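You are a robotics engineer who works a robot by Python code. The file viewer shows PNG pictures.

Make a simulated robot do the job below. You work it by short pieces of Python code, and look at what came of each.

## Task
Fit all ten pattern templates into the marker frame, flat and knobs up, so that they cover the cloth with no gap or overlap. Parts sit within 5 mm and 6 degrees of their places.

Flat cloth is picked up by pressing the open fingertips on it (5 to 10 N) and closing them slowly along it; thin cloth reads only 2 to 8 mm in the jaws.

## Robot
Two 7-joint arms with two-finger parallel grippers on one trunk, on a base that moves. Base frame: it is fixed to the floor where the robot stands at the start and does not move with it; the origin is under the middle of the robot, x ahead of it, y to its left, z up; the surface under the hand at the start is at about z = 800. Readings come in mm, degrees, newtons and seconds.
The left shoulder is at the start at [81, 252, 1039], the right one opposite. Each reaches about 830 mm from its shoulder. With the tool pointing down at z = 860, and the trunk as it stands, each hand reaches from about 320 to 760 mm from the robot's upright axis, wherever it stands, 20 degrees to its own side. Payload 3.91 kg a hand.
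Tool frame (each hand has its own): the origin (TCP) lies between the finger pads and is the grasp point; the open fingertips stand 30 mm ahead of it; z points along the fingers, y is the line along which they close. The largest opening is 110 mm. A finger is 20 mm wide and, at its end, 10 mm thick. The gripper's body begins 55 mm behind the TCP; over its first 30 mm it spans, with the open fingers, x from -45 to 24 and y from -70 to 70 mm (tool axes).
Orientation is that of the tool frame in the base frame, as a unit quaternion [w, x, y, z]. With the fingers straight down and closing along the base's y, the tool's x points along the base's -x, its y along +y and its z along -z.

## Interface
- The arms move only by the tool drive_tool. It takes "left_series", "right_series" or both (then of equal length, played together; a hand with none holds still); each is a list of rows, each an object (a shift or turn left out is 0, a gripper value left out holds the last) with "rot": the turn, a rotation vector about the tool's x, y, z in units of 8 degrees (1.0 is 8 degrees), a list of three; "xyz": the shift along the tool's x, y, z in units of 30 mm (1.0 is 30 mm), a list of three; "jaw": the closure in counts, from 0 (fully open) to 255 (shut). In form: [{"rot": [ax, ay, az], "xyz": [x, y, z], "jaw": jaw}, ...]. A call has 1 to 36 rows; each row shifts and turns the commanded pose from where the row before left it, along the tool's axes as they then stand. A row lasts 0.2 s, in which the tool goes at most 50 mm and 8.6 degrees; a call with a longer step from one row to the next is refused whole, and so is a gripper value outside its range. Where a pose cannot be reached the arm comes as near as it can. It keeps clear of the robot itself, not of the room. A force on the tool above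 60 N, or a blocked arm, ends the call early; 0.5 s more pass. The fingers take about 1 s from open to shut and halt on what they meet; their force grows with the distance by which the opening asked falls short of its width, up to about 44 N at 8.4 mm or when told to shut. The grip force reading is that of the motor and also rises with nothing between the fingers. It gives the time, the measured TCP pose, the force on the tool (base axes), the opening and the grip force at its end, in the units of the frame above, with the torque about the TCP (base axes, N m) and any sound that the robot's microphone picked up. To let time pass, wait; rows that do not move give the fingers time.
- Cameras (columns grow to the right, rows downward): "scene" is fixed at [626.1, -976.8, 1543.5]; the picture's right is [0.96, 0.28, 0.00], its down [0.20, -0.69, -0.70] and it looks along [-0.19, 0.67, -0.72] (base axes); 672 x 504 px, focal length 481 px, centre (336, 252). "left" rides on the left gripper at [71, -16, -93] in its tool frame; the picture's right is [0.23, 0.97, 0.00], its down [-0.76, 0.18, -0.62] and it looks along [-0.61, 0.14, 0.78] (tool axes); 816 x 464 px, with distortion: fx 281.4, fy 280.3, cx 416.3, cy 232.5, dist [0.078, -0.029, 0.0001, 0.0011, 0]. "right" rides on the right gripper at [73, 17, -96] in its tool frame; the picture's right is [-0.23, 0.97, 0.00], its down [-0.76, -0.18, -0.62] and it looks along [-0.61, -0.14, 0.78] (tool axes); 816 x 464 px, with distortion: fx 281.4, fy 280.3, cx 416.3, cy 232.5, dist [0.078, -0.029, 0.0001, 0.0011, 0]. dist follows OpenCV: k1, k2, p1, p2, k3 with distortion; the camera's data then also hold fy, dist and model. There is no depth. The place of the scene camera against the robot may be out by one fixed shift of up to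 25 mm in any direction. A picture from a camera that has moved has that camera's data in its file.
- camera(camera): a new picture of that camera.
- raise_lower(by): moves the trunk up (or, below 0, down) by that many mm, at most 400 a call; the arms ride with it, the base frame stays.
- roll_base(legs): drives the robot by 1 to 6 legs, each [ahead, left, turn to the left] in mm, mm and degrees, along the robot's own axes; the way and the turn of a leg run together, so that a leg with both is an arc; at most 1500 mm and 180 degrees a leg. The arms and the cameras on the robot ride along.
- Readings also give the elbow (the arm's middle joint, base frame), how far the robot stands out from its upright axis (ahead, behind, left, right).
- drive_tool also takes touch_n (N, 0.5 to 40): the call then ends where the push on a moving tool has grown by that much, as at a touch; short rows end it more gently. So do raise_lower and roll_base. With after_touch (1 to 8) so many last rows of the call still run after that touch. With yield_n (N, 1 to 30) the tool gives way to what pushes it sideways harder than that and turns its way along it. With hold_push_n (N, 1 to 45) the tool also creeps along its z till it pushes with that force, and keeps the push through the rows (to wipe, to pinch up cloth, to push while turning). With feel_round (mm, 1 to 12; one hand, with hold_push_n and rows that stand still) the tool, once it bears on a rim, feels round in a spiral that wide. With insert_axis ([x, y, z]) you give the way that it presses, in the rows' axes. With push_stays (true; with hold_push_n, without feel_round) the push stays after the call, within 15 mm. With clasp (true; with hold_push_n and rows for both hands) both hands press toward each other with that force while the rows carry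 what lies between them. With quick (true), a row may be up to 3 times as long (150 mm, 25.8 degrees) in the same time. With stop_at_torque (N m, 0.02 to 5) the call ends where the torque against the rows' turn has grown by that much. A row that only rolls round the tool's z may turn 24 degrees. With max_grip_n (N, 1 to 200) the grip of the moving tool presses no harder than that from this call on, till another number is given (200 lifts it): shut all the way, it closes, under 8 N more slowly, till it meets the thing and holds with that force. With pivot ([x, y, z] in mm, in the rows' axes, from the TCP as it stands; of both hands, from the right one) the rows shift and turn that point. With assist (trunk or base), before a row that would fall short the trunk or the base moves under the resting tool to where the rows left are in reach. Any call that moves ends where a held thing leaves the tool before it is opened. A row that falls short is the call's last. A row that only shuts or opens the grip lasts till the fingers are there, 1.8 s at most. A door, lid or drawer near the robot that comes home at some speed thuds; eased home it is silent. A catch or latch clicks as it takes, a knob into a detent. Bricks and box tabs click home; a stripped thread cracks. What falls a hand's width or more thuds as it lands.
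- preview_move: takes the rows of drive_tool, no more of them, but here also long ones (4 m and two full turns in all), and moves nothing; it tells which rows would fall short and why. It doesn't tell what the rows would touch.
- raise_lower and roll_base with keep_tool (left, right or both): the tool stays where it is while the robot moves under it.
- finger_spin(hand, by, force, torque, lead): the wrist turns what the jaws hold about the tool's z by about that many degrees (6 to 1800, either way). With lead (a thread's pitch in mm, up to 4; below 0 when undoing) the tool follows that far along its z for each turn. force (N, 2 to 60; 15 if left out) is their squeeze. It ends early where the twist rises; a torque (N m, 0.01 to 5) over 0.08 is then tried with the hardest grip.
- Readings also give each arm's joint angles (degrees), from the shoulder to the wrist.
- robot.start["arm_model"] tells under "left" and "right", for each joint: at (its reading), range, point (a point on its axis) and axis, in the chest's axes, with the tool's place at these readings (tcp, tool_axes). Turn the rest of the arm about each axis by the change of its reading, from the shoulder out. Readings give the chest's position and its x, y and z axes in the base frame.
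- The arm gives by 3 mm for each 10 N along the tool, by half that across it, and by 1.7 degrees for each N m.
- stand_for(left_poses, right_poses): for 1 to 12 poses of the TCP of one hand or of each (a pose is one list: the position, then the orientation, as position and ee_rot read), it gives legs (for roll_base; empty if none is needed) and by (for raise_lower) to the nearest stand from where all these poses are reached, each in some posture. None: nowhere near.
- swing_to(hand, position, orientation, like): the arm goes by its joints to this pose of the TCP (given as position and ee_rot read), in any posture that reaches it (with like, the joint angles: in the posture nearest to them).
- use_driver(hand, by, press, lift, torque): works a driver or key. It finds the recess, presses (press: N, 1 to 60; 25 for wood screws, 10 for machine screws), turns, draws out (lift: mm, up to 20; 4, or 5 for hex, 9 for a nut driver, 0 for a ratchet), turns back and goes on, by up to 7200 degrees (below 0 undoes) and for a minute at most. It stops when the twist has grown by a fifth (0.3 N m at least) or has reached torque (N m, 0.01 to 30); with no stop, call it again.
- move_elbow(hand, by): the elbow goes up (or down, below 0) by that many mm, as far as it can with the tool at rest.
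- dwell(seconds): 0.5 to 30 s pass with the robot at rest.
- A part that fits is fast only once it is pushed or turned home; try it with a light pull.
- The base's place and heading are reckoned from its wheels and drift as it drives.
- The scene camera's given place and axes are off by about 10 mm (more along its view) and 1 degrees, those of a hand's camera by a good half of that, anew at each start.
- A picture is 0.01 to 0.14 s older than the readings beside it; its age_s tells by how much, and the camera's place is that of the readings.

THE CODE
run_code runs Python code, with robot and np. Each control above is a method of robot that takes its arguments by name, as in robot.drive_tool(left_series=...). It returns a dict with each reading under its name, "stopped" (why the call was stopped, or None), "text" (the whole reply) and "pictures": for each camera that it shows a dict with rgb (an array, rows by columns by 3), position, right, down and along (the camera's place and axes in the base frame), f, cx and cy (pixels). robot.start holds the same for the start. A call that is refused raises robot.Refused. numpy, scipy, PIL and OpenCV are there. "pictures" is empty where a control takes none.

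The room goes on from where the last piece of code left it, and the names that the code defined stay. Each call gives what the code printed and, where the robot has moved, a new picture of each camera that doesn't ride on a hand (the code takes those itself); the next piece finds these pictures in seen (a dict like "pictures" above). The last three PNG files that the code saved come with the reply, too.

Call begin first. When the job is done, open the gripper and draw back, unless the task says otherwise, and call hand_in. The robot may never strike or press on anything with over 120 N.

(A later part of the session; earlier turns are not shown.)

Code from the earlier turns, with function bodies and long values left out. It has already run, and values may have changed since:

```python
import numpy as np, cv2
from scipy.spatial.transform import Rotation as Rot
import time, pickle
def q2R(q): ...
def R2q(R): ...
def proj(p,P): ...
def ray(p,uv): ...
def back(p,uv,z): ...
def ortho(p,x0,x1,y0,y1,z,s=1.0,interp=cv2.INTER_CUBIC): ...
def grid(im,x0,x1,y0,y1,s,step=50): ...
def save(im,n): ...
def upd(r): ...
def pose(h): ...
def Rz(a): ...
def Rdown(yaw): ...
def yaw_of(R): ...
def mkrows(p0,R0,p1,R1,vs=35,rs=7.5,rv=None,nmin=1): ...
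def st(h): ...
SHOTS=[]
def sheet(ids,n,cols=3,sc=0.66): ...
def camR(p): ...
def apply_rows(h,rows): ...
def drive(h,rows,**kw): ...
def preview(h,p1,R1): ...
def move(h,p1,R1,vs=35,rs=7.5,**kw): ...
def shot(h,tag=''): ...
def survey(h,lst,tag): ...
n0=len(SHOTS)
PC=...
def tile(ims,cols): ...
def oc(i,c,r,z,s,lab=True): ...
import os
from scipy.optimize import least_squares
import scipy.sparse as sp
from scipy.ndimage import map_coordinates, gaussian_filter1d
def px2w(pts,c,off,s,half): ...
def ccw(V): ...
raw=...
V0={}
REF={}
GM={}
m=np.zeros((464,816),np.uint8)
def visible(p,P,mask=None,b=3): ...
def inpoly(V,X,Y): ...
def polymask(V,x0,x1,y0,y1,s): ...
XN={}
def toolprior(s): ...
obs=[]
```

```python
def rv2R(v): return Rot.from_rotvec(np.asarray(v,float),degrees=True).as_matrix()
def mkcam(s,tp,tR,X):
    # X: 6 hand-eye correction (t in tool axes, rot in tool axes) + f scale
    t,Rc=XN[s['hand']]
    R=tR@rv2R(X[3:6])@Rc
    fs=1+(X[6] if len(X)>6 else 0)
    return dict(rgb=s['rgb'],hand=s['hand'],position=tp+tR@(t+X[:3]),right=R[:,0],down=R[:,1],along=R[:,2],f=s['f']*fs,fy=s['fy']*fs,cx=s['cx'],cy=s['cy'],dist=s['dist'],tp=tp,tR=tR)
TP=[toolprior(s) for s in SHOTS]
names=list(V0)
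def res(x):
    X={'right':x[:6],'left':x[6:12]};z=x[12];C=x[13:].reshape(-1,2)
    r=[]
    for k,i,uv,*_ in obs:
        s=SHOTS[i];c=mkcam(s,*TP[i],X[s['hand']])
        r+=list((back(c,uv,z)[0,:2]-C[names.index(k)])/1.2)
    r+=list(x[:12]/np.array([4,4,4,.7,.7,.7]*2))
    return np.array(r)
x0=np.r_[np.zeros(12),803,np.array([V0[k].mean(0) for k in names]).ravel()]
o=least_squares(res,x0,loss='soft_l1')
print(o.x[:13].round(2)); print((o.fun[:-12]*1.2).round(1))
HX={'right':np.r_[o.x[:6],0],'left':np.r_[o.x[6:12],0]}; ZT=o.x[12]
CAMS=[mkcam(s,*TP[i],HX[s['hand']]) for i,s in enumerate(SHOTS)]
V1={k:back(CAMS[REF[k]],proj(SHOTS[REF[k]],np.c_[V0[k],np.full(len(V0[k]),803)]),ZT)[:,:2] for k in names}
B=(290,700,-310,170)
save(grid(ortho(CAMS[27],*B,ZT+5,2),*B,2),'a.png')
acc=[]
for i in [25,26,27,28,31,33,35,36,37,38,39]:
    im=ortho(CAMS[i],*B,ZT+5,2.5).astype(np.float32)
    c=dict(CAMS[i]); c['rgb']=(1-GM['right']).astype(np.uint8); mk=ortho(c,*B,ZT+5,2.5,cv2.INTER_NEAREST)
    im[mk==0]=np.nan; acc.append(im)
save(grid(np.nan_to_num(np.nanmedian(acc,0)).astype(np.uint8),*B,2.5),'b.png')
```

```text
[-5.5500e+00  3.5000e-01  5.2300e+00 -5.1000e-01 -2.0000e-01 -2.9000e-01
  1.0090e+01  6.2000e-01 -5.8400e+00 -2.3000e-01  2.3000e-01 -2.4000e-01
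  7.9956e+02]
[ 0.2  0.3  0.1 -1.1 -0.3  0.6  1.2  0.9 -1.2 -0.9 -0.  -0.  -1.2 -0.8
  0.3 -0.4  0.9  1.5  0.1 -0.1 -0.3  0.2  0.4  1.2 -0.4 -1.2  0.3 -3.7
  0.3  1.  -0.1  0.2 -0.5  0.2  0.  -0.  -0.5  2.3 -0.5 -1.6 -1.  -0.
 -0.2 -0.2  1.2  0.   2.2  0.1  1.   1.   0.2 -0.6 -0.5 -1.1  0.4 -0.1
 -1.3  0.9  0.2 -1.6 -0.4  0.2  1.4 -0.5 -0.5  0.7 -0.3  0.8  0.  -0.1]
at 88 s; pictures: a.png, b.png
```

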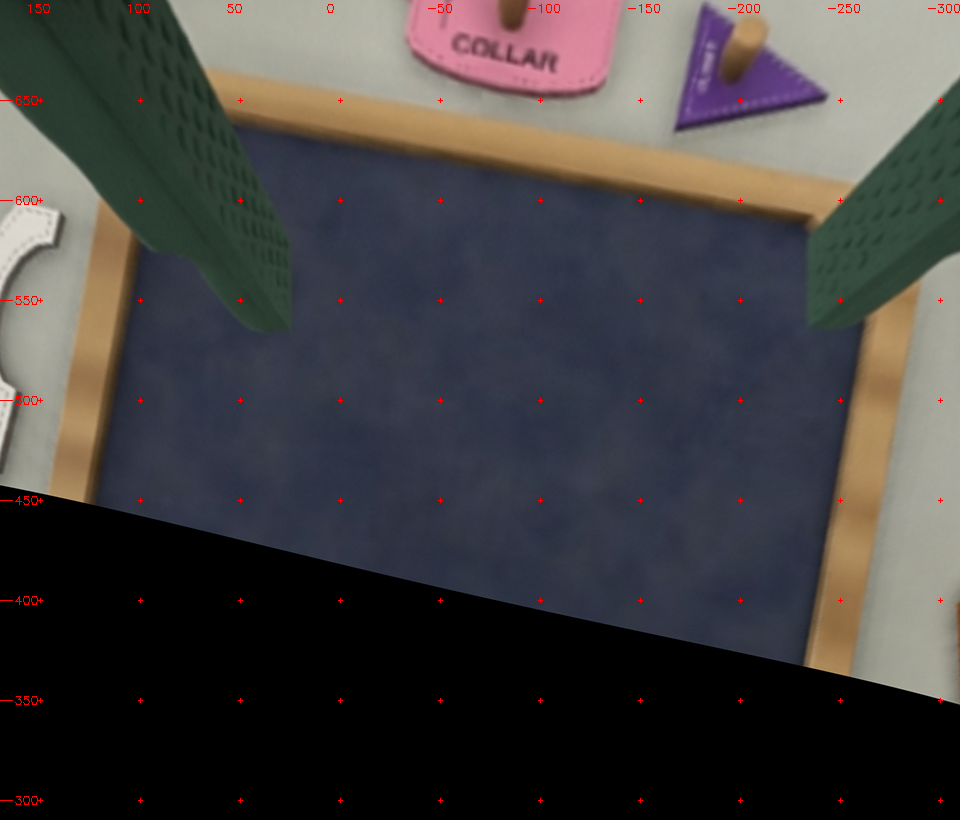

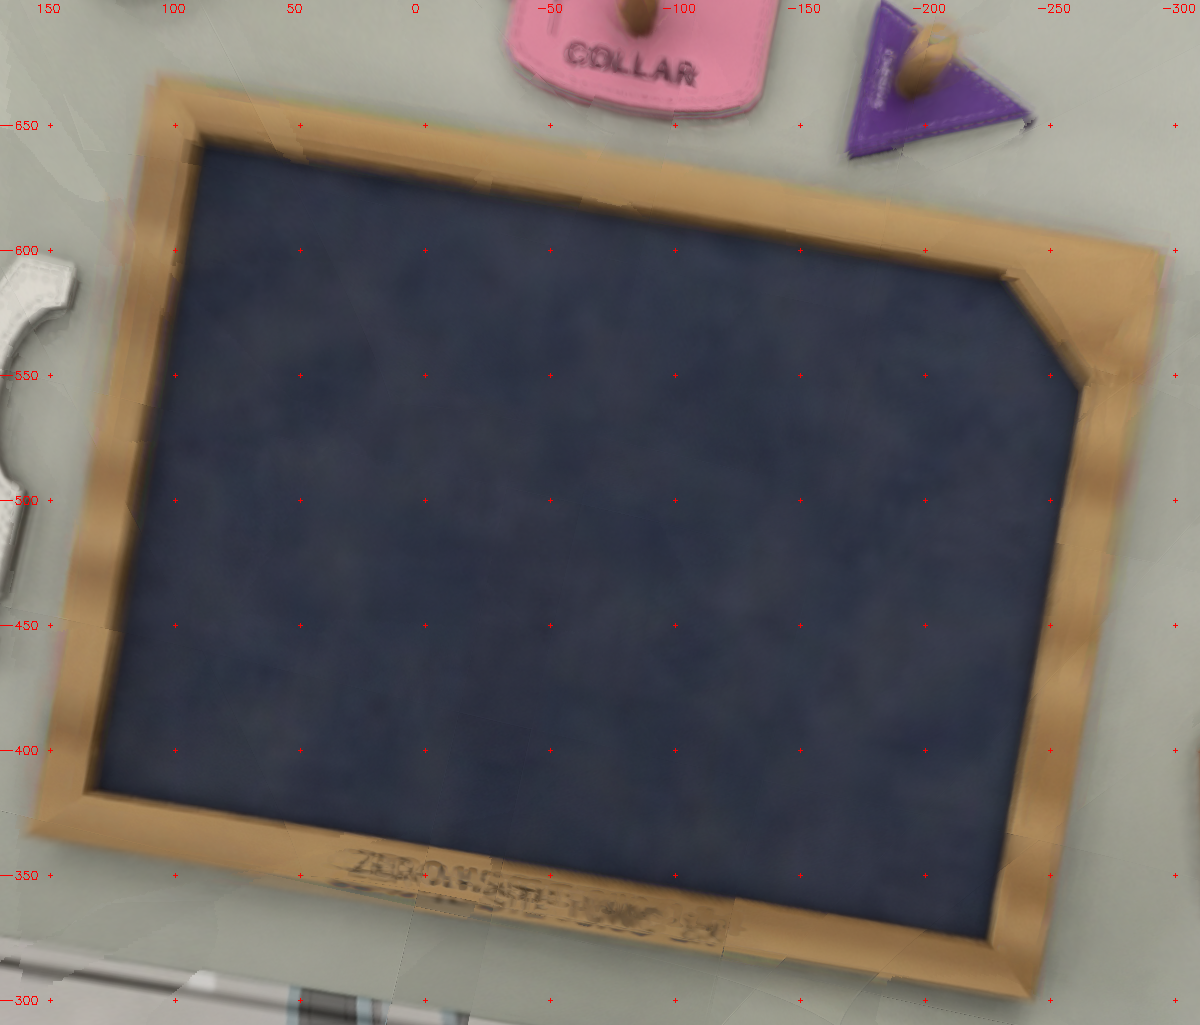

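```python
def w_(c,r): return (700-r/2.5,170-c/2.5)
V1['fin']=ccw(np.array([w_(203,143),w_(1005,277),w_(1083,385),w_(990,942),w_(97,791)]))
V1['fout']=ccw(np.array([w_(157,75),w_(1162,250),w_(1030,998),w_(27,832)]))
def samples(V,step=3.,marg=2.):
    out=[]
    for j in range(len(V)):
        a,b=V[j],V[(j+1)%len(V)];L=np.linalg.norm(b-a);t=(b-a)/L;n=np.array([t[1],-t[0]])
        if L<2*marg+0.1: ss=[L/2]
        else:
            m=max(1,int((L-2*marg)/step)+1); ss=np.linspace(marg,L-marg,m) if m>1 else [L/2]
        for s_ in ss: out.append((j,*(a+t*s_),*n,*t))
    o=np.array(out); return o[:,0].astype(int),o[:,1:3],o[:,3:5],o[:,5:7]
def profiles(cam,P,N,T,z,ts,tw=(-1,0,1)):
    G=P[:,None,None,:]+N[:,None,None,:]*ts[None,:,None,None]+T[:,None,None,:]*np.array(tw)[None,None,:,None]
    z=np.broadcast_to(np.asarray(z,float).reshape(-1,1,1,1),G.shape[:-1]+(1,))
    uv=proj(cam,np.concatenate([G,z],-1)).astype(np.float32)
    n=len(P)
    im=cv2.remap(cam['rgb'].astype(np.float32),uv[...,0].reshape(n,-1),uv[...,1].reshape(n,-1),cv2.INTER_CUBIC)
    return im.reshape(n,len(ts),len(tw),3).mean(2)
def pxscale(cam,P,N,T,z):
    z=np.broadcast_to(z,(len(P),))
    a=proj(cam,np.c_[P,z]);b=proj(cam,np.c_[P+N*.1,z]);c=proj(cam,np.c_[P+T*.1,z])
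    dn=(b-a)*10;dt=(c-a)*10; dt/=np.linalg.norm(dt,axis=1)[:,None]+1e-9
    return np.abs(dn[:,0]*dt[:,1]-dn[:,1]*dt[:,0])
def peak(g,ts,R):
    gm=np.where(np.abs(ts)[None]<=R,g,-1e9); i=np.argmax(gm,1); n=np.arange(len(g))
    i=np.clip(i,1,len(ts)-2)
    a,b,c=g[n,i-1],g[n,i],g[n,i+1]
    ok=(b>=a)&(b>=c)
    d=0.5*(a-c)/np.minimum(a-2*b+c,-1e-6)
    return ts[i]+np.clip(d,-1,1)*(ts[1]-ts[0]),b,ok
COL={'hood':(200,98,28),'back':(220,218,212),'front':(220,218,212),'sl1':(220,188,35),'sl2':(220,188,35),'yoke':(30,120,125),'pocket':(48,120,55),'gusset':(90,45,125),'collar':(215,128,160),'facing':(175,40,40),'fin':(175,140,90),'fout':(175,140,90)}
def knob_occl(cam,P3,K,zt,r=11):
    # True where the ray cam->P passes near a knob axis
    bad=np.zeros(len(P3),bool)
    for k in K:
        for hh in np.arange(2,32,3):
            f=(zt+hh-P3[:,2])/(cam['position'][2]-P3[:,2])
            Q=P3[:,:2]+(cam['position'][:2]-P3[:,:2])*f[:,None]
            bad|=(np.linalg.norm(Q-k,axis=1)<r)&(f>0)
    return bad
def meas(cam,k,V,zs,R,K=(),mask=None):
    j,P,N,T=samples(V,step=3 if k[0:3] not in('fin','fou') else 7,marg=2 if k[:3] not in('fin','fou') else 5)
    if k=='fin': N=-N
    z=np.full(len(P),zs['t'] if k not in('fin','fout') else zs['f']); lev=np.full(len(P),0 if k not in('fin','fout') else 1)
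    fac=((cam['position'][:2]-P)*N).sum(1)/(cam['position'][2]-z)
    if k=='fin':
        z=np.where(fac>0,zs['c'],z); lev=np.where(fac>0,2,lev); ok=(fac<0.02)|(fac>0.1)
    else: ok=fac<0.04
    P3=np.c_[P,z]
    ok&=visible(cam,P3,mask,b=5)&~knob_occl(cam,P3,K,zs['t'])
    ok&=np.linalg.norm(P-cam['position'][:2],axis=1)<1.4*(cam['position'][2]-z)
    if ok.sum()==0: return None
    j,P,N,T,z,lev=j[ok],P[ok],N[ok],T[ok],z[ok],lev[ok]
    sc=pxscale(cam,P,N,T,z)
    ts=np.arange(-R-2.4,R+2.41,0.2); pr=profiles(cam,P,N,T,z,ts)
    col=np.array(COL[k],float); bg=np.array((50,54,72.) if k=='fin' else (165,168,158.))
    d=(col-bg)/np.linalg.norm(col-bg)
    g=-gaussian_filter1d(pr@d,1.5,axis=1,order=1)/0.2
    if k in('back','front'): g=g*np.clip(1+ts[None]/8,0.5,1.2) if R>2 else g
    t,b,ok=peak(g,ts,R)
    ok&=(b/sc>(6 if k in('back','front','fout') else 9))&(sc>0.6)
    if ok.sum()==0: return None
    Q=P+N*t[:,None]
    uv=proj(cam,np.c_[Q,z])
    return dict(j=j[ok],uv=uv[ok],sc=sc[ok],lev=lev[ok],t=t[ok])
def kn0(k,px,off):
    s,half=(4,264) if k in('pocket','gusset','collar','facing') else (2.7,270)
    w=px2w([px],PC[k],np.array(off),s,half)
    return back(CAMS[REF[k]],proj(SHOTS[REF[k]],np.c_[w,[803]]),ZT)[0,:2]
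KN={k:kn0(k,px,raw[k][1]) for k,px in dict(hood=(266,277),back=(814,283),sl1=(1335,265),sl2=(228,810),front=(756,826),yoke=(1334,844),pocket=(254,270),gusset=(772,268),collar=(1309,287),facing=(226,820)).items()}
def normrays(s,uv):
    K=np.array([[s['f'],0,s['cx']],[0,s['fy'],s['cy']],[0,0,1]])
    return cv2.undistortPointsIter(np.asarray(uv,float).reshape(-1,1,2),K,np.array(s['dist'],float),None,None,(3,50,1e-9)).reshape(-1,2)
class BA: pass
def runBA(ids,Vs,zs,HX,DL,R,fscale=0.5,vprior=3.):
    keys=list(Vs); voff=np.cumsum([0]+[len(Vs[k]) for k in keys])
    cams={i:mkcam(SHOTS[i],TP[i][0]+DL[i][:3],rv2R(DL[i][3:])@TP[i][1],HX[SHOTS[i]['hand']]) for i in ids}
    I=[];A=[];Bv=[];NR=[];SC=[];LV=[];SG=[];KK=[]
    for a,i in enumerate(ids):
        for b,k in enumerate(keys):
            m=meas(cams[i],k,Vs[k],zs,R,KN.values())
            if m is None or len(m['j'])<3: continue
            n=len(m['j']);I+=[a]*n;A+=list(voff[b]+m['j']);Bv+=list(voff[b]+(m['j']+1)%len(Vs[k]));NR.append(normrays(SHOTS[i],m['uv']));SC+=list(m['sc']);LV+=list(m['lev']);SG+=[-1 if k=='fin' else 1]*n;KK+=[b]*n
    I,A,Bv,SC,LV,SG,KK=map(np.array,(I,A,Bv,SC,LV,SG,KK));NR=np.vstack(NR)
    hi=np.array([0 if SHOTS[i]['hand']=='right' else 1 for i in ids]); nv=len(ids)
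    Vall=np.vstack([Vs[k] for k in keys])
    tp0=np.array([TP[i][0] for i in ids]);R0=np.array([TP[i][1] for i in ids])
    x0=np.r_[HX['right'],HX['left'],zs['t'],zs['f'],zs['c'],np.array([DL[i] for i in ids]).ravel(),Vall.ravel()]
    o1=17;o2=o1+6*nv
    def f(x):
        H=x[:14].reshape(2,7);z=x[14:17][LV];D=x[o1:o2].reshape(-1,6);V=x[o2:].reshape(-1,2)
        tR=rv2R(D[:,3:])@R0
        tt=np.array([XN['right'][0],XN['left'][0]])+H[:,:3];Rc=rv2R(H[:,3:6])@np.array([XN['right'][1],XN['left'][1]])
        C=tp0+D[:,:3]+np.einsum('nij,nj->ni',tR,tt[hi]);Rw=tR@Rc[hi]
        d=np.einsum('nij,nj->ni',Rw[I],np.c_[NR/(1+H[hi[I],6])[:,None],np.ones(len(I))])
        Q=C[I,:2]+d[:,:2]*((z-C[I,2])/d[:,2])[:,None]
        e=V[Bv]-V[A];e/=np.linalg.norm(e,axis=1)[:,None]
        r=((Q-V[A])[:,0]*e[:,1]-(Q-V[A])[:,1]*e[:,0])*SG*SC
        return np.r_[r/fscale,(H/np.array([5,5,5,.7,.7,.7,.0003])).ravel(),(D/np.array([.7,.7,.7,.1,.1,.1])).ravel(),(V-Vall).ravel()/vprior]
    n=len(I);rows=[];cols=[]
    ar=np.arange(n)
    for c in [hi[I]*7+q for q in range(7)]+[14+LV]+[o1+6*I+q for q in range(6)]+[o2+2*A,o2+2*A+1,o2+2*Bv,o2+2*Bv+1]:
        rows.append(ar);cols.append(c)
    pc=np.r_[np.arange(14),np.arange(o1,len(x0))];rows.append(n+np.arange(len(pc)));cols.append(pc)
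    S=sp.csr_matrix((np.ones(sum(map(len,rows))),(np.concatenate(rows),np.concatenate(cols))),shape=(n+len(pc),len(x0)))
    from scipy.optimize._numdiff import approx_derivative,group_columns
    grp=group_columns(S); x=x0.copy()
    for it in range(10):
        r=f(x);J=approx_derivative(f,x,method='2-point',abs_step=1e-5,sparsity=(S,grp))
        w=np.ones(len(r));w[:n]=0.25/(1+(r[:n]/1.0)**2)
        Hh=(J.T@sp.diags(w)@J).toarray()+1e-6*np.eye(len(x));x=x-np.linalg.solve(Hh,J.T@(w*r))
    r=f(x)[:n]*fscale
    b=BA();b.r=r;b.I=np.array(ids)[I];b.K=np.array(keys)[KK];b.A=A;b.voff=voff;b.sd=np.sqrt(np.diag(np.linalg.inv(Hh)));b.LV=LV
    V=x[o2:].reshape(-1,2)
    b.V={k:V[voff[a]:voff[a+1]] for a,k in enumerate(keys)};b.zs=dict(t=x[14],f=x[15],c=x[16]);b.HX={'right':x[:7],'left':x[7:14]}
    b.DL=dict(DL);b.DL.update({i:x[o1+6*a:o1+6*a+6] for a,i in enumerate(ids)})
    b.cams={i:mkcam(SHOTS[i],TP[i][0]+b.DL[i][:3],rv2R(b.DL[i][3:])@TP[i][1],b.HX[SHOTS[i]['hand']]) for i in ids}
    print('n',n,'mad px',np.median(np.abs(r)).round(3),'out',(np.abs(r)>1).mean().round(3),'z',x[14:17].round(2),'HX',x[:14].round(2).tolist())
    return b
np.set_printoptions(suppress=True,linewidth=200)
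ids=list(range(len(SHOTS)))
t0=time.time()
b=runBA(ids,V1,dict(t=ZT,f=ZT+8,c=ZT),HX,{i:np.zeros(6) for i in ids},4,fscale=1.)
b=runBA(ids,b.V,b.zs,b.HX,b.DL,2.5,fscale=.6)
b=runBA(ids,b.V,b.zs,b.HX,b.DL,1.6,fscale=.35)
b=runBA(ids,b.V,b.zs,b.HX,b.DL,1.2,fscale=.3)
print(time.time()-t0, b.sd[:17].round(2))
for i in ids:
    s=SHOTS[i];c=b.cams[i]
    print(i,(b.I==i).sum(),np.median(np.abs(b.r[b.I==i])).round(2),'true-read',(c['tp']-s['tp']).round(1),'true-camder',(c['tp']-(2*TP[i][0]-s['tp'])).round(1),'true-cmd',((c['tp']-s['cp']).round(1),Rot.from_matrix(c['tR']@s['cR'].T).as_rotvec(degrees=True).round(2)) if 'cp' in s else '')
```

```text
n 7240 mad px 0.162 out 0.05 z [799.62 809.5  805.21] HX [-6.39, 0.64, 6.93, -0.39, -0.13, -0.22, 0.0, 13.26, 1.9, -5.75, -0.04, -0.04, -0.14, -0.0]
n 7548 mad px 0.129 out 0.032 z [799.61 809.68 804.98] HX [-6.41, 0.64, 7.02, -0.38, -0.1, -0.21, 0.0, 14.03, 1.33, -5.71, -0.12, -0.14, -0.14, 0.0]
n 7568 mad px 0.115 out 0.028 z [799.65 809.63 804.64] HX [-6.37, 0.69, 6.98, -0.38, -0.1, -0.19, 0.0, 14.32, 1.28, -5.84, -0.13, -0.19, -0.14, 0.0]
n 7469 mad px 0.111 out 0.013 z [799.73 809.7  804.46] HX [-6.36, 0.69, 6.93, -0.37, -0.1, -0.2, 0.0, 14.32, 1.26, -5.93, -0.13, -0.19, -0.15, 0.0]
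19.220563411712646 [0.19 0.18 3.5  0.03 0.03 0.03 0.   0.33 0.31 3.5  0.04 0.06 0.04 0.   3.5  3.5  3.5 ]
0 318 0.1 true-read [-0.4 -0.6 -0.4] true-camder [ 0.5  0.2 -1.3] true-cmd 
1 232 0.08 true-read [-0.1 -0.5 -0.8] true-camder [ 0.5 -0.3  0.8] true-cmd 
2 166 0.09 true-read [-1.6 -0.  -1.4] true-camder [-0.7 -0.8 -0.2] true-cmd 
3 147 0.07 true-read [0.6 0.8 0.6] true-camder [ 0.3  0.6 -1.2] true-cmd 
4 111 0.07 true-read [-0.5  0.8  0.1] true-camder [-1.2  0.3  0. ] true-cmd 
5 212 0.1 true-read [ 0.5 -1.1  0.3] true-camder [0.5 0.2 0.4] true-cmd 
6 185 0.07 true-read [-1.  -0.2  0.4] true-camder [-0.2 -1.1 -0.9] true-cmd 
7 183 0.08 true-read [-0.4  0.5 -0.9] true-camder [ 0.3  1.5 -0.5] true-cmd 
8 196 0.14 true-read [-1.2  0.1  0.4] true-camder [ 0.3  0.8 -0.3] true-cmd 
9 187 0.09 true-read [-1.2  0.9 -0.2] true-camder [ 1.2  0.4 -0.7] true-cmd 
10 172 0.08 true-read [-1.1 -0.4  0. ] true-camder [ 0.5  0.  -0.3] true-cmd 
11 182 0.08 true-read [-1.6 -0.3  0.1] true-camder [ 0.9  0.2 -0.4] true-cmd 
12 240 0.12 true-read [-0.4 -0.3  0. ] true-camder [ 1.6 -0.1  1.4] true-cmd 
13 240 0.15 true-read [-0.7  0.8 -1.2] true-camder [-0.2 -1.1 -0.8] true-cmd (array([-0.5, -0.1, -1. ]), array([0.14, 0.08, 0.17]))
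14 175 0.21 true-read [ 0.1 -0.8 -0. ] true-camder [-0.8 -0.6 -0.7] true-cmd (array([-0.4, -0.5,  0.2]), array([0.1 , 0.16, 0.04]))
15 198 0.21 true-read [-0.5 -0.3  0.8] true-camder [ 0.7 -1.1  0.1] true-cmd (array([-1. ,  0.6,  1.4]), array([-0.14,  0.17,  0.18]))
16 278 0.12 true-read [-1.4 -0.3  0.2] true-camder [-0.4 -0.3 -0.3] true-cmd (array([-1.4, -1.1,  0.3]), array([0.07, 0.15, 0.48]))
17 130 0.14 true-read [ 0.4  0.4 -0.1] true-camder [-1.   0.  -1.2] true-cmd (array([-1.1,  0. ,  1.1]), array([0.07, 0.03, 0.33]))
18 279 0.09 true-read [-0.2  0.2  0. ] true-camder [0.3 0.9 1.3] true-cmd (array([ 0.4, -1.3,  1.8]), array([0.1 , 0.04, 0.28]))
19 170 0.08 true-read [0.2 0.4 0.3] true-camder [-0.7  0.   0.5] true-cmd (array([-1. , -0.4,  1.3]), array([0.04, 0.15, 0.24]))
20 188 0.1 true-read [ 0.1 -1.2 -0.3] true-camder [-0.9 -0.4 -0.4] true-cmd (array([-0.2, -0.6,  0.5]), array([0.  , 0.09, 0.27]))
21 155 0.06 true-read [-0.2  0.6 -0.4] true-camder [ 0.6 -0.3  0.4] true-cmd (array([-1.1, -0.8,  1.3]), array([-0.04, -0.09,  0.1 ]))
22 101 0.12 true-read [ 0.2 -0.7  0.1] true-camder [-0.3 -0.3  0.7] true-cmd (array([-1.6,  0.2,  1.7]), array([-0.1 ,  0.09,  0.25]))
23 149 0.08 true-read [0.3 0.1 0.8] true-camder [-1.   0.2  0.7] true-cmd (array([-1.7,  0.5,  0.6]), array([-0.04, -0.21,  0.22]))
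24 216 0.1 true-read [ 0.9  0.5 -0.3] true-camder [0.5 0.5 1.3] true-cmd (array([ 1.2, -1.3, -0.5]), array([-0.2 , -0.17,  0.18]))
25 202 0.15 true-read [-0.3  0.2  0.2] true-camder [1.6 0.7 0.1] true-cmd (array([ 0.7, -2.3,  0.1]), array([-0.07, -0.21, -0.26]))
26 155 0.15 true-read [-1.2  1.1 -0.8] true-camder [ 0.7  0.3 -1. ] true-cmd (array([ 0.2, -0.2, -3.7]), array([-0.61, -0.05,  0.25]))
27 266 0.16 true-read [-0.5  0.9 -0.5] true-camder [ 0.9 -0.6  1.1] true-cmd (array([ 0.4, -1.2, -1.4]), array([-0.47, -0.09,  0.55]))
28 220 0.15 true-read [ 0.6 -0.4  1.6] true-camder [ 0.5 -0.2  0.9] true-cmd (array([ 1.1, -2.6, -0.2]), array([-0.34, -0.16,  0.33]))
29 180 0.08 true-read [ 0.5  0.6 -0.1] true-camder [ 1.7 -0.5  1. ] true-cmd (array([ 0.2, -2. , -0.7]), array([-0.42,  0.04,  0.34]))
30 92 0.09 true-read [-0.6  1.   0.3] true-camder [ 0.7 -1.4 -0.2] true-cmd (array([-0.1, -1.4,  0.6]), array([-0.01, -0.25,  0.37]))
31 219 0.12 true-read [ 0.1  0.1 -0.9] true-camder [ 0.   0.8 -0.8] true-cmd (array([ 1.2, -0.7, -0.5]), array([-0.43, -0.28,  0.17]))
32 105 0.12 true-read [-0.2 -0.8 -0.4] true-camder [ 2.1 -0.3  0.6] true-cmd (array([ 0.6, -2.5,  0.5]), array([-0.09, -0.17,  0.06]))
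33 190 0.16 true-read [ 0.   0.3 -0.4] true-camder [ 0.3 -0.2  0.7] true-cmd (array([ 2. , -1.6, -1.1]), array([-0.16, -0.21, -0.31]))
34 223 0.16 true-read [-0.4  0.4  0.1] true-camder [ 0.2 -0.6 -0.2] true-cmd (array([-0.4, -1.4,  0.2]), array([-0.18, -0.1 ,  0.11]))
35 135 0.18 true-read [-0.5  0.4  1.1] true-camder [0.6 0.1 0. ] true-cmd (array([ 0.2, -2.6, -0.5]), array([-0.19, -0.38,  0.21]))
36 160 0.09 true-read [-0.4  0.3  1.4] true-camder [0.6 0.7 0.8] true-cmd (array([ 0.2, -2.6, -0.5]), array([-0.08, -0.33,  0.01]))
37 173 0.12 true-read [-0.1 -0.3  0.7] true-camder [ 0.4 -0.7 -0.4] true-cmd (array([-1.8, -4.5,  0.8]), array([ 0.13, -0.32,  0.21]))
38 138 0.18 true-read [-0.7 -0.4  0.3] true-camder [1.  0.3 0.1] true-cmd (array([ 0.9, -2. , -0.1]), array([-0.27, -0.29,  0.19]))
39 201 0.19 true-read [-0.4 -0.2 -0.5] true-camder [ 0.8 -0.1 -1. ] true-cmd (array([ 0.9, -2.2, -1.4]), array([-0.49, -0.22,  0.2 ]))
at 88 s; pictures: none, as the robot has not moved
```

```python
def drawpoly(im,V,x1,y1,s,col=(255,0,0),dots=True):
    pts=np.stack([(y1-V[:,1])*s-.5,(x1-V[:,0])*s-.5],1)
    cv2.polylines(im,[(pts*16).round().astype(np.int32)],True,col,1,cv2.LINE_AA,shift=4)
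    if dots:
        for q in pts: cv2.circle(im,tuple((q*16).round().astype(int).tolist()),32,(0,0,255),-1,cv2.LINE_AA,shift=4)
def ov(i,k,r,s):
    c=(b.V[k].min(0)+b.V[k].max(0))/2; im=oc(b.cams[i],c,r,b.zs['t'],s); drawpoly(im,b.V[k],c[0]+r,c[1]+r,s); cv2.putText(im,f'{k} {i}',(4,16),0,0.6,(255,0,0),2); return im
save(tile([ov(1,'hood',90,3),ov(5,'back',90,3),ov(2,'sl1',90,3),ov(3,'sl2',90,3),ov(19,'front',90,3),ov(22,'yoke',90,3)],3),'a.png')
save(tile([ov(4,'pocket',60,4.5),ov(30,'gusset',60,4.5),ov(31,'collar',60,4.5),ov(31,'facing',60,4.5),ov(18,'front',90,3),ov(21,'yoke',60,4.5)],3),'b.png')
for a,k in enumerate(b.V):
    print(k,np.bincount(b.A[b.K==k]-b.voff[a],minlength=len(b.V[k])).tolist())
for k in('fin','fout'):
    V=b.V[k];e=np.roll(V,-1,0)-V;print(V.round(1).tolist(),np.linalg.norm(e,axis=1).round(1),np.degrees(np.arctan2(e[:,1],e[:,0])).round(2))
```

```text
hood [25, 8, 15, 18, 18, 18, 9, 13, 9, 11, 43, 47, 21, 13, 54, 20, 18, 35, 134, 93, 98]
back [23, 3, 20, 82, 24, 9, 17, 60, 14, 12, 10, 6, 30, 30, 33, 16, 15, 20, 21, 21, 8, 8, 11, 2, 36, 445]
sl1 [85, 8, 13, 22, 162, 190, 115]
sl2 [6, 6, 4, 7, 6, 12, 169, 178, 32, 4, 26, 65, 15]
front [16, 21, 17, 18, 69, 26, 24, 71, 64, 6, 21, 10, 7, 26, 90, 3, 3, 6, 31, 8, 9, 12, 12, 12, 6, 6, 0, 12, 71, 166, 76, 42, 95]
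yoke [84, 2, 8, 8, 8, 8, 4, 4, 3, 2, 75, 6, 12, 37, 102]
pocket [56, 4, 3, 2, 4, 4, 4, 4, 2, 29, 0]
gusset [0, 160, 137]
collar [23, 6, 40, 9, 6, 4, 4, 0, 0, 0, 0, 1, 107, 48, 40, 34, 52, 17, 11, 52, 31]
facing [2, 10, 13, 2, 4, 0, 0, 0, 0, 0, 94, 5]
fin [294, 231, 64, 272, 138]
fout [160, 239, 573, 234]
[[384.8, 134.5], [323.8, -224.9], [543.6, -262.2], [594.0, -226.6], [642.1, 90.5]] [364.5 223.   61.7 320.7 261.1] [-99.63  -9.64  35.25  81.38 170.3 ]
[[367.7, 153.8], [299.2, -241.4], [598.3, -292.3], [665.0, 103.0]] [401.1 303.4 400.8 301.6] [-99.84  -9.64  80.43 170.3 ]
at 88 s; pictures: a.png, b.png
```

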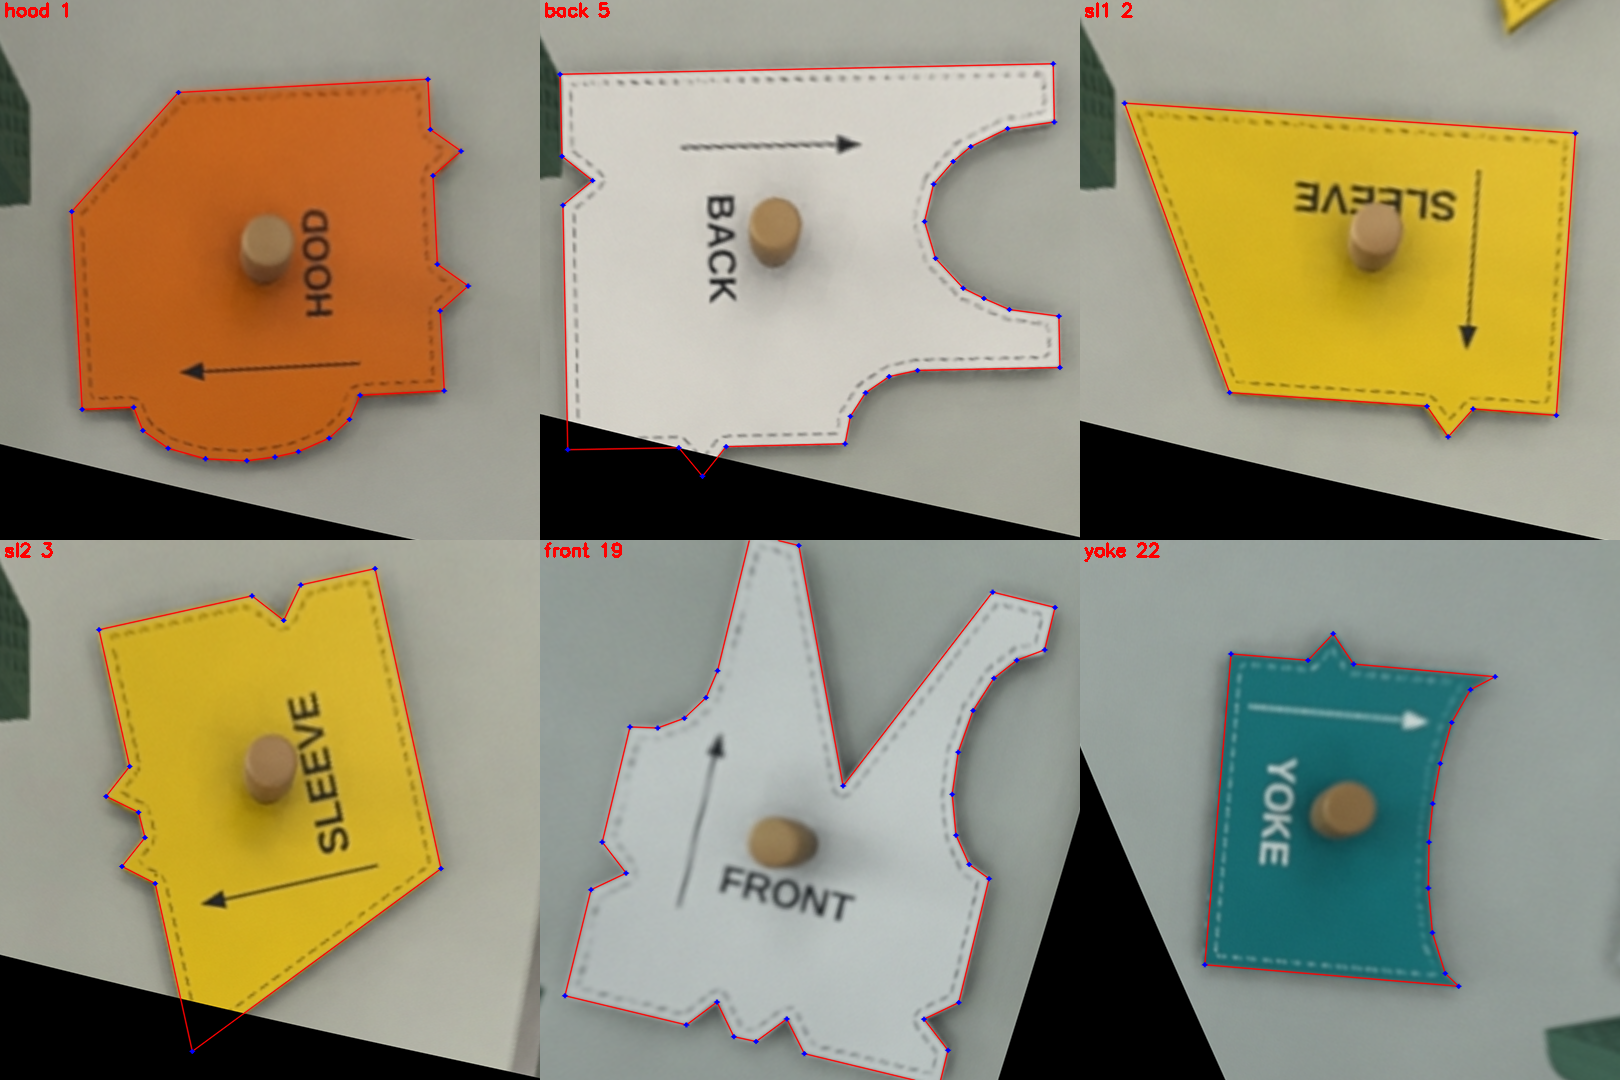

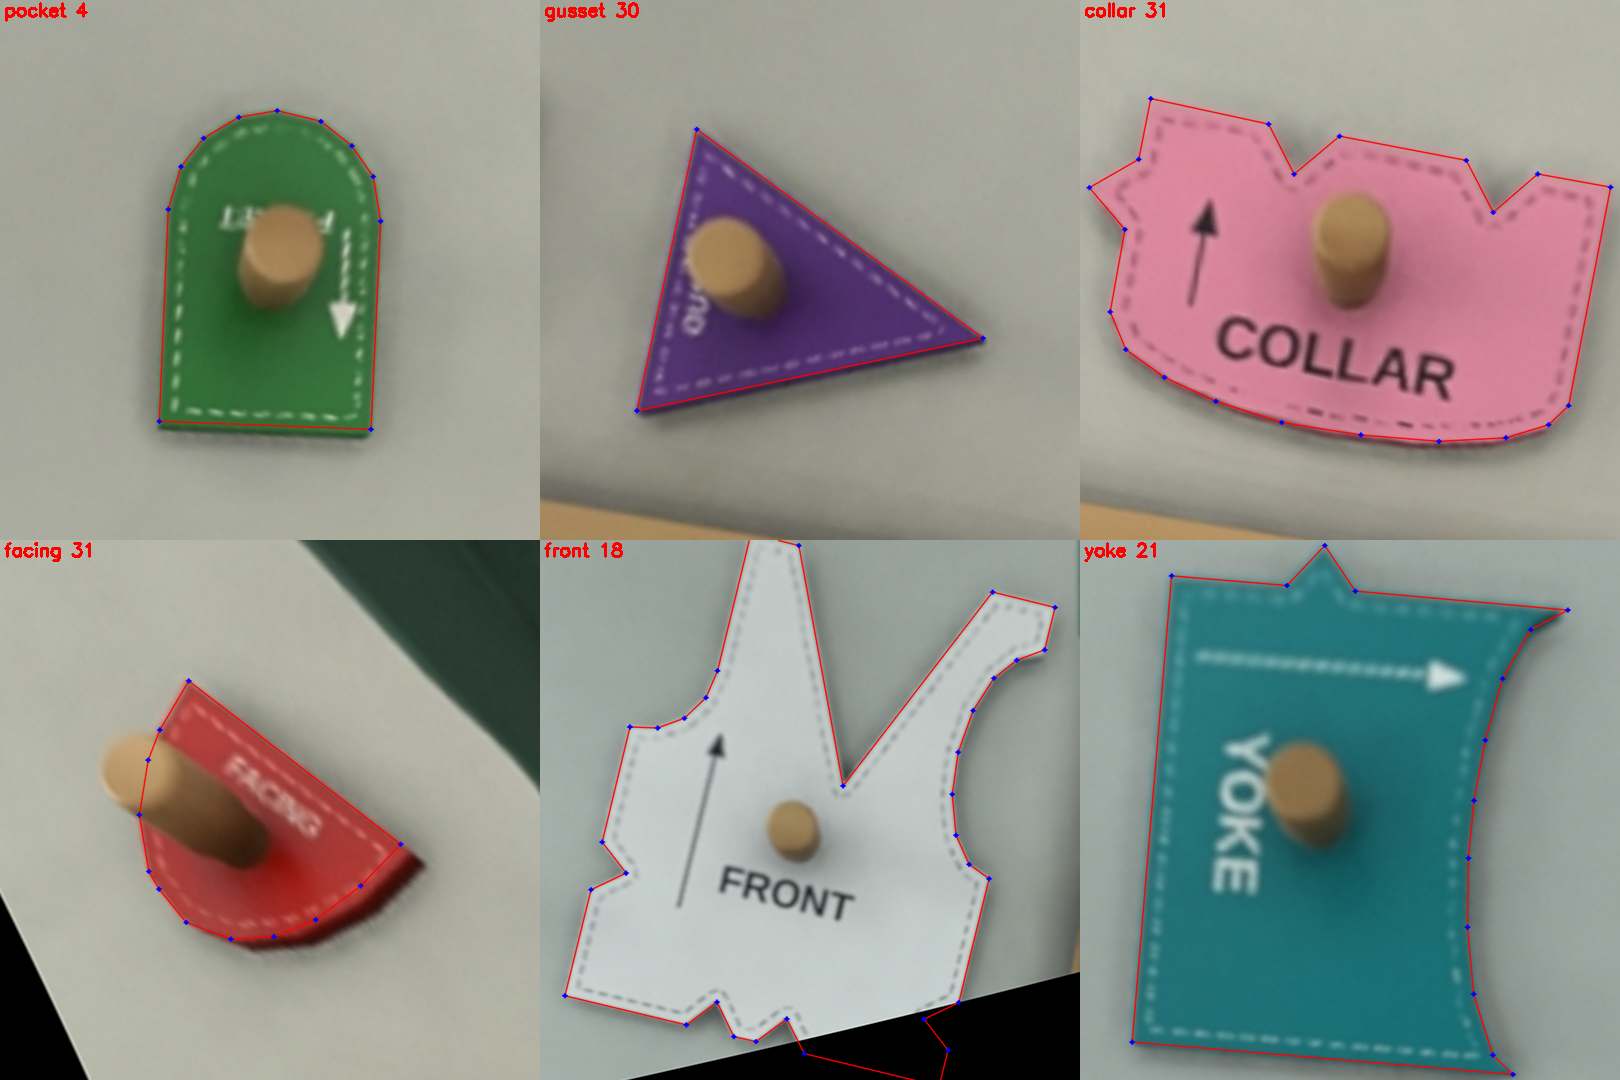

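```python
def R2(a):
    a=np.radians(a);return np.array([[np.cos(a),-np.sin(a)],[np.sin(a),np.cos(a)]])
def sdist(P,V):
    # signed distance to ccw polygon, + outside
    A=V;E=np.roll(V,-1,0)-V
    D=P[:,None]-A[None];t=np.clip((D*E).sum(2)/(E*E).sum(1),0,1)
    d=np.linalg.norm(D-t[...,None]*E,axis=2).min(1)
    Bq=A+E
    c=((A[None,:,1]>P[:,None,1])!=(Bq[None,:,1]>P[:,None,1]))&(P[:,None,0]<A[None,:,0]+(P[:,None,1]-A[None,:,1])*E[None,:,0]/np.where(E[None,:,1]==0,1e-12,E[None,:,1]))
    return np.where(c.sum(1)%2==1,-d,d)
ARW=dict(hood=92.7,back=-88.8,sl1=176.1,sl2=102.3,pocket=177.7,front=-13.5,yoke=-94.8,collar=-11,gusset=78,facing=-37.6)
# local shapes: arrow along +x, origin at knob
LOC={k:(b.V[k]-KN[k])@R2(-ARW[k]).T for k in names}
FA=-9.65;FC=b.V['fout'].mean(0)
FIN=(b.V['fin']-FC)@R2(-FA).T
print(FIN.round(1))
for k in names: print(k,LOC[k].min(0).round(1),LOC[k].max(0).round(1))
top=131;lf=181
def at(k,xmax=None,xmin=None,ymax=None,ymin=None):
    V=LOC[k];return np.array([xmax-V[:,0].max() if xmax is not None else xmin-V[:,0].min(),ymax-V[:,1].max() if ymax is not None else ymin-V[:,1].min(),0.])
LAY=dict(back=at('back',xmax=top,ymax=lf),hood=at('hood',xmax=top,ymin=-lf),front=at('front',xmax=top,ymax=lf-127),sl1=at('sl1',xmin=-top,ymax=lf),sl2=at('sl2',xmin=-top,ymin=-lf+104),yoke=at('yoke',xmin=-top,ymin=-lf),collar=at('collar',xmax=top-123,ymin=-lf),pocket=at('pocket',xmax=top,ymax=lf-103),gusset=at('gusset',xmax=top,ymax=lf-170),facing=at('facing',xmax=top,ymax=lf-20))
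def T2(V,q): return V@R2(q[2]).T+q[:2]
def drawlay(LAY,n,FIN=None,s=4):
    im=np.full((290*s,390*s,3),255,np.uint8)
    for k in LAY:
        V=T2(LOC[k],LAY[k]);pts=np.stack([(195-V[:,1])*s,(145-V[:,0])*s],1)
        o=im.copy();cv2.fillPoly(o,[(pts*16).round().astype(np.int32)],COL[k] if k not in('back','front') else (170,170,200),cv2.LINE_AA,shift=4);im=cv2.addWeighted(im,.4,o,.6,0)
        cv2.circle(im,(int((195-LAY[k][1])*s),int((145-LAY[k][0])*s)),8*s,(0,0,0),1)
    drawpoly(im,FIN,145,195,s,(0,0,0),False);save(im,n)
def fitlay(LAY,FIN,rng):
    SP={k:samples(LOC[k],4,3)[1] for k in names}
    pairs=[]
    for k in names:
        P=T2(SP[k],LAY[k]);D=np.array([np.abs(sdist(P,T2(LOC[m],LAY[m]))) if m!=k else np.full(len(P),99) for m in names]+[np.abs(sdist(P,FIN))])
        w=D.argmin(0)
        for a in set(w):
            sel=(w==a)&(D.min(0)<rng)
            if sel.sum()>1: pairs.append((k,a,SP[k][sel]))
    def g(x):
        L={k:x[3*i:3*i+3] for i,k in enumerate(names)}
        return [sdist(T2(P,L[k]),T2(LOC[names[a]],L[names[a]])) if a<10 else -sdist(T2(P,L[k]),FIN) for k,a,P in pairs]
    def f(x): return np.concatenate([d-(x[30] if p[1]<10 else x[31]) for d,p in zip(g(x),pairs)])
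    o=least_squares(f,np.r_[np.array([LAY[k] for k in names]).ravel(),1,1],loss='soft_l1',f_scale=.5)
    return {k:o.x[3*i:3*i+3] for i,k in enumerate(names)},o.x[30:],[(p[0],(names+['F'])[p[1]],d.mean().round(2),d.min().round(2),d.max().round(2)) for p,d in zip(pairs,g(o.x))]
drawlay(LAY,'a.png',FIN)
for rng in (10,6,5): LAY,gaps,info=fitlay(LAY,FIN,rng)
print(gaps); print({k:v.round(1).tolist() for k,v in LAY.items()})
for q in info: print(*q)
drawlay(LAY,'b.png',FIN)
```

```text
[[-130.5  184.4]
 [-130.4 -180. ]
 [  92.6 -180. ]
 [ 136.3 -136.4]
 [ 130.5  184.2]]
hood [-68.1 -59. ] [62.7 65.2]
back [-69.2 -75.5] [95.4 59.6]
sl1 [-42.8 -84.9] [61.2 65.8]
sl2 [-49.8 -61.9] [54.2 82.4]
front [-68.  -66.6] [96.4 62.1]
yoke [-41.5 -53.7] [47.  59.9]
pocket [-35.7 -24. ] [34.3 23.4]
gusset [-51.8 -32.2] [20.1 31.7]
collar [-34.7 -53.7] [30.6 60.1]
facing [-20.6 -32.1] [22.2 27.4]
[1.19307818 2.24507686]
{'hood': [68.7, -119.0, -0.4], 'back': [35.9, 122.6, 0.1], 'sl1': [-85.8, 116.1, 0.1], 'sl2': [-78.6, -10.8, -0.1], 'front': [35.1, -6.2, 0.1], 'yoke': [-86.5, -124.0, 0.3], 'pocket': [96.2, 56.6, 0.3], 'gusset': [111.7, -17.8, 0.2], 'collar': [-21.1, -124.2, -0.3], 'facing': [107.5, 133.4, 0.8]}
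hood collar 1.27 0.83 1.55
hood F 2.64 0.87 4.95
hood front 1.19 0.95 1.67
back sl1 1.07 0.76 1.22
back sl2 0.94 0.94 0.94
back front 1.13 0.87 1.28
back pocket 1.13 1.04 1.43
back facing 1.1 -0.83 3.23
back F 1.84 -0.43 2.34
sl1 back 1.07 0.8 1.22
sl1 F 2.24 1.97 2.52
sl1 sl2 1.26 1.26 1.27
sl2 back 0.94 0.94 0.94
sl2 sl1 1.26 1.26 1.27
sl2 front 1.22 0.74 1.35
sl2 yoke 1.22 1.1 1.41
sl2 F 2.21 2.18 2.25
front hood 1.19 0.95 1.51
front back 1.13 0.86 1.28
front sl2 1.21 0.73 1.34
front pocket 1.11 0.98 1.37
front gusset 1.25 1.15 1.34
front collar 1.1 0.91 1.37
front F 2.93 1.94 3.76
yoke collar 1.3 0.75 1.74
yoke F 2.41 2.21 2.65
yoke sl2 1.22 1.1 1.41
pocket back 1.13 1.04 1.43
pocket F 2.35 2.14 2.56
pocket front 1.12 0.97 1.37
gusset F 2.39 1.97 2.81
gusset front 1.25 1.16 1.34
collar hood 1.27 0.85 1.56
collar front 1.06 0.9 1.37
collar yoke 1.33 0.74 1.81
collar F 2.2 2.12 2.28
facing back 1.05 -0.74 3.13
facing F 1.8 1.66 1.95
at 88 s; pictures: a.png, b.png
```

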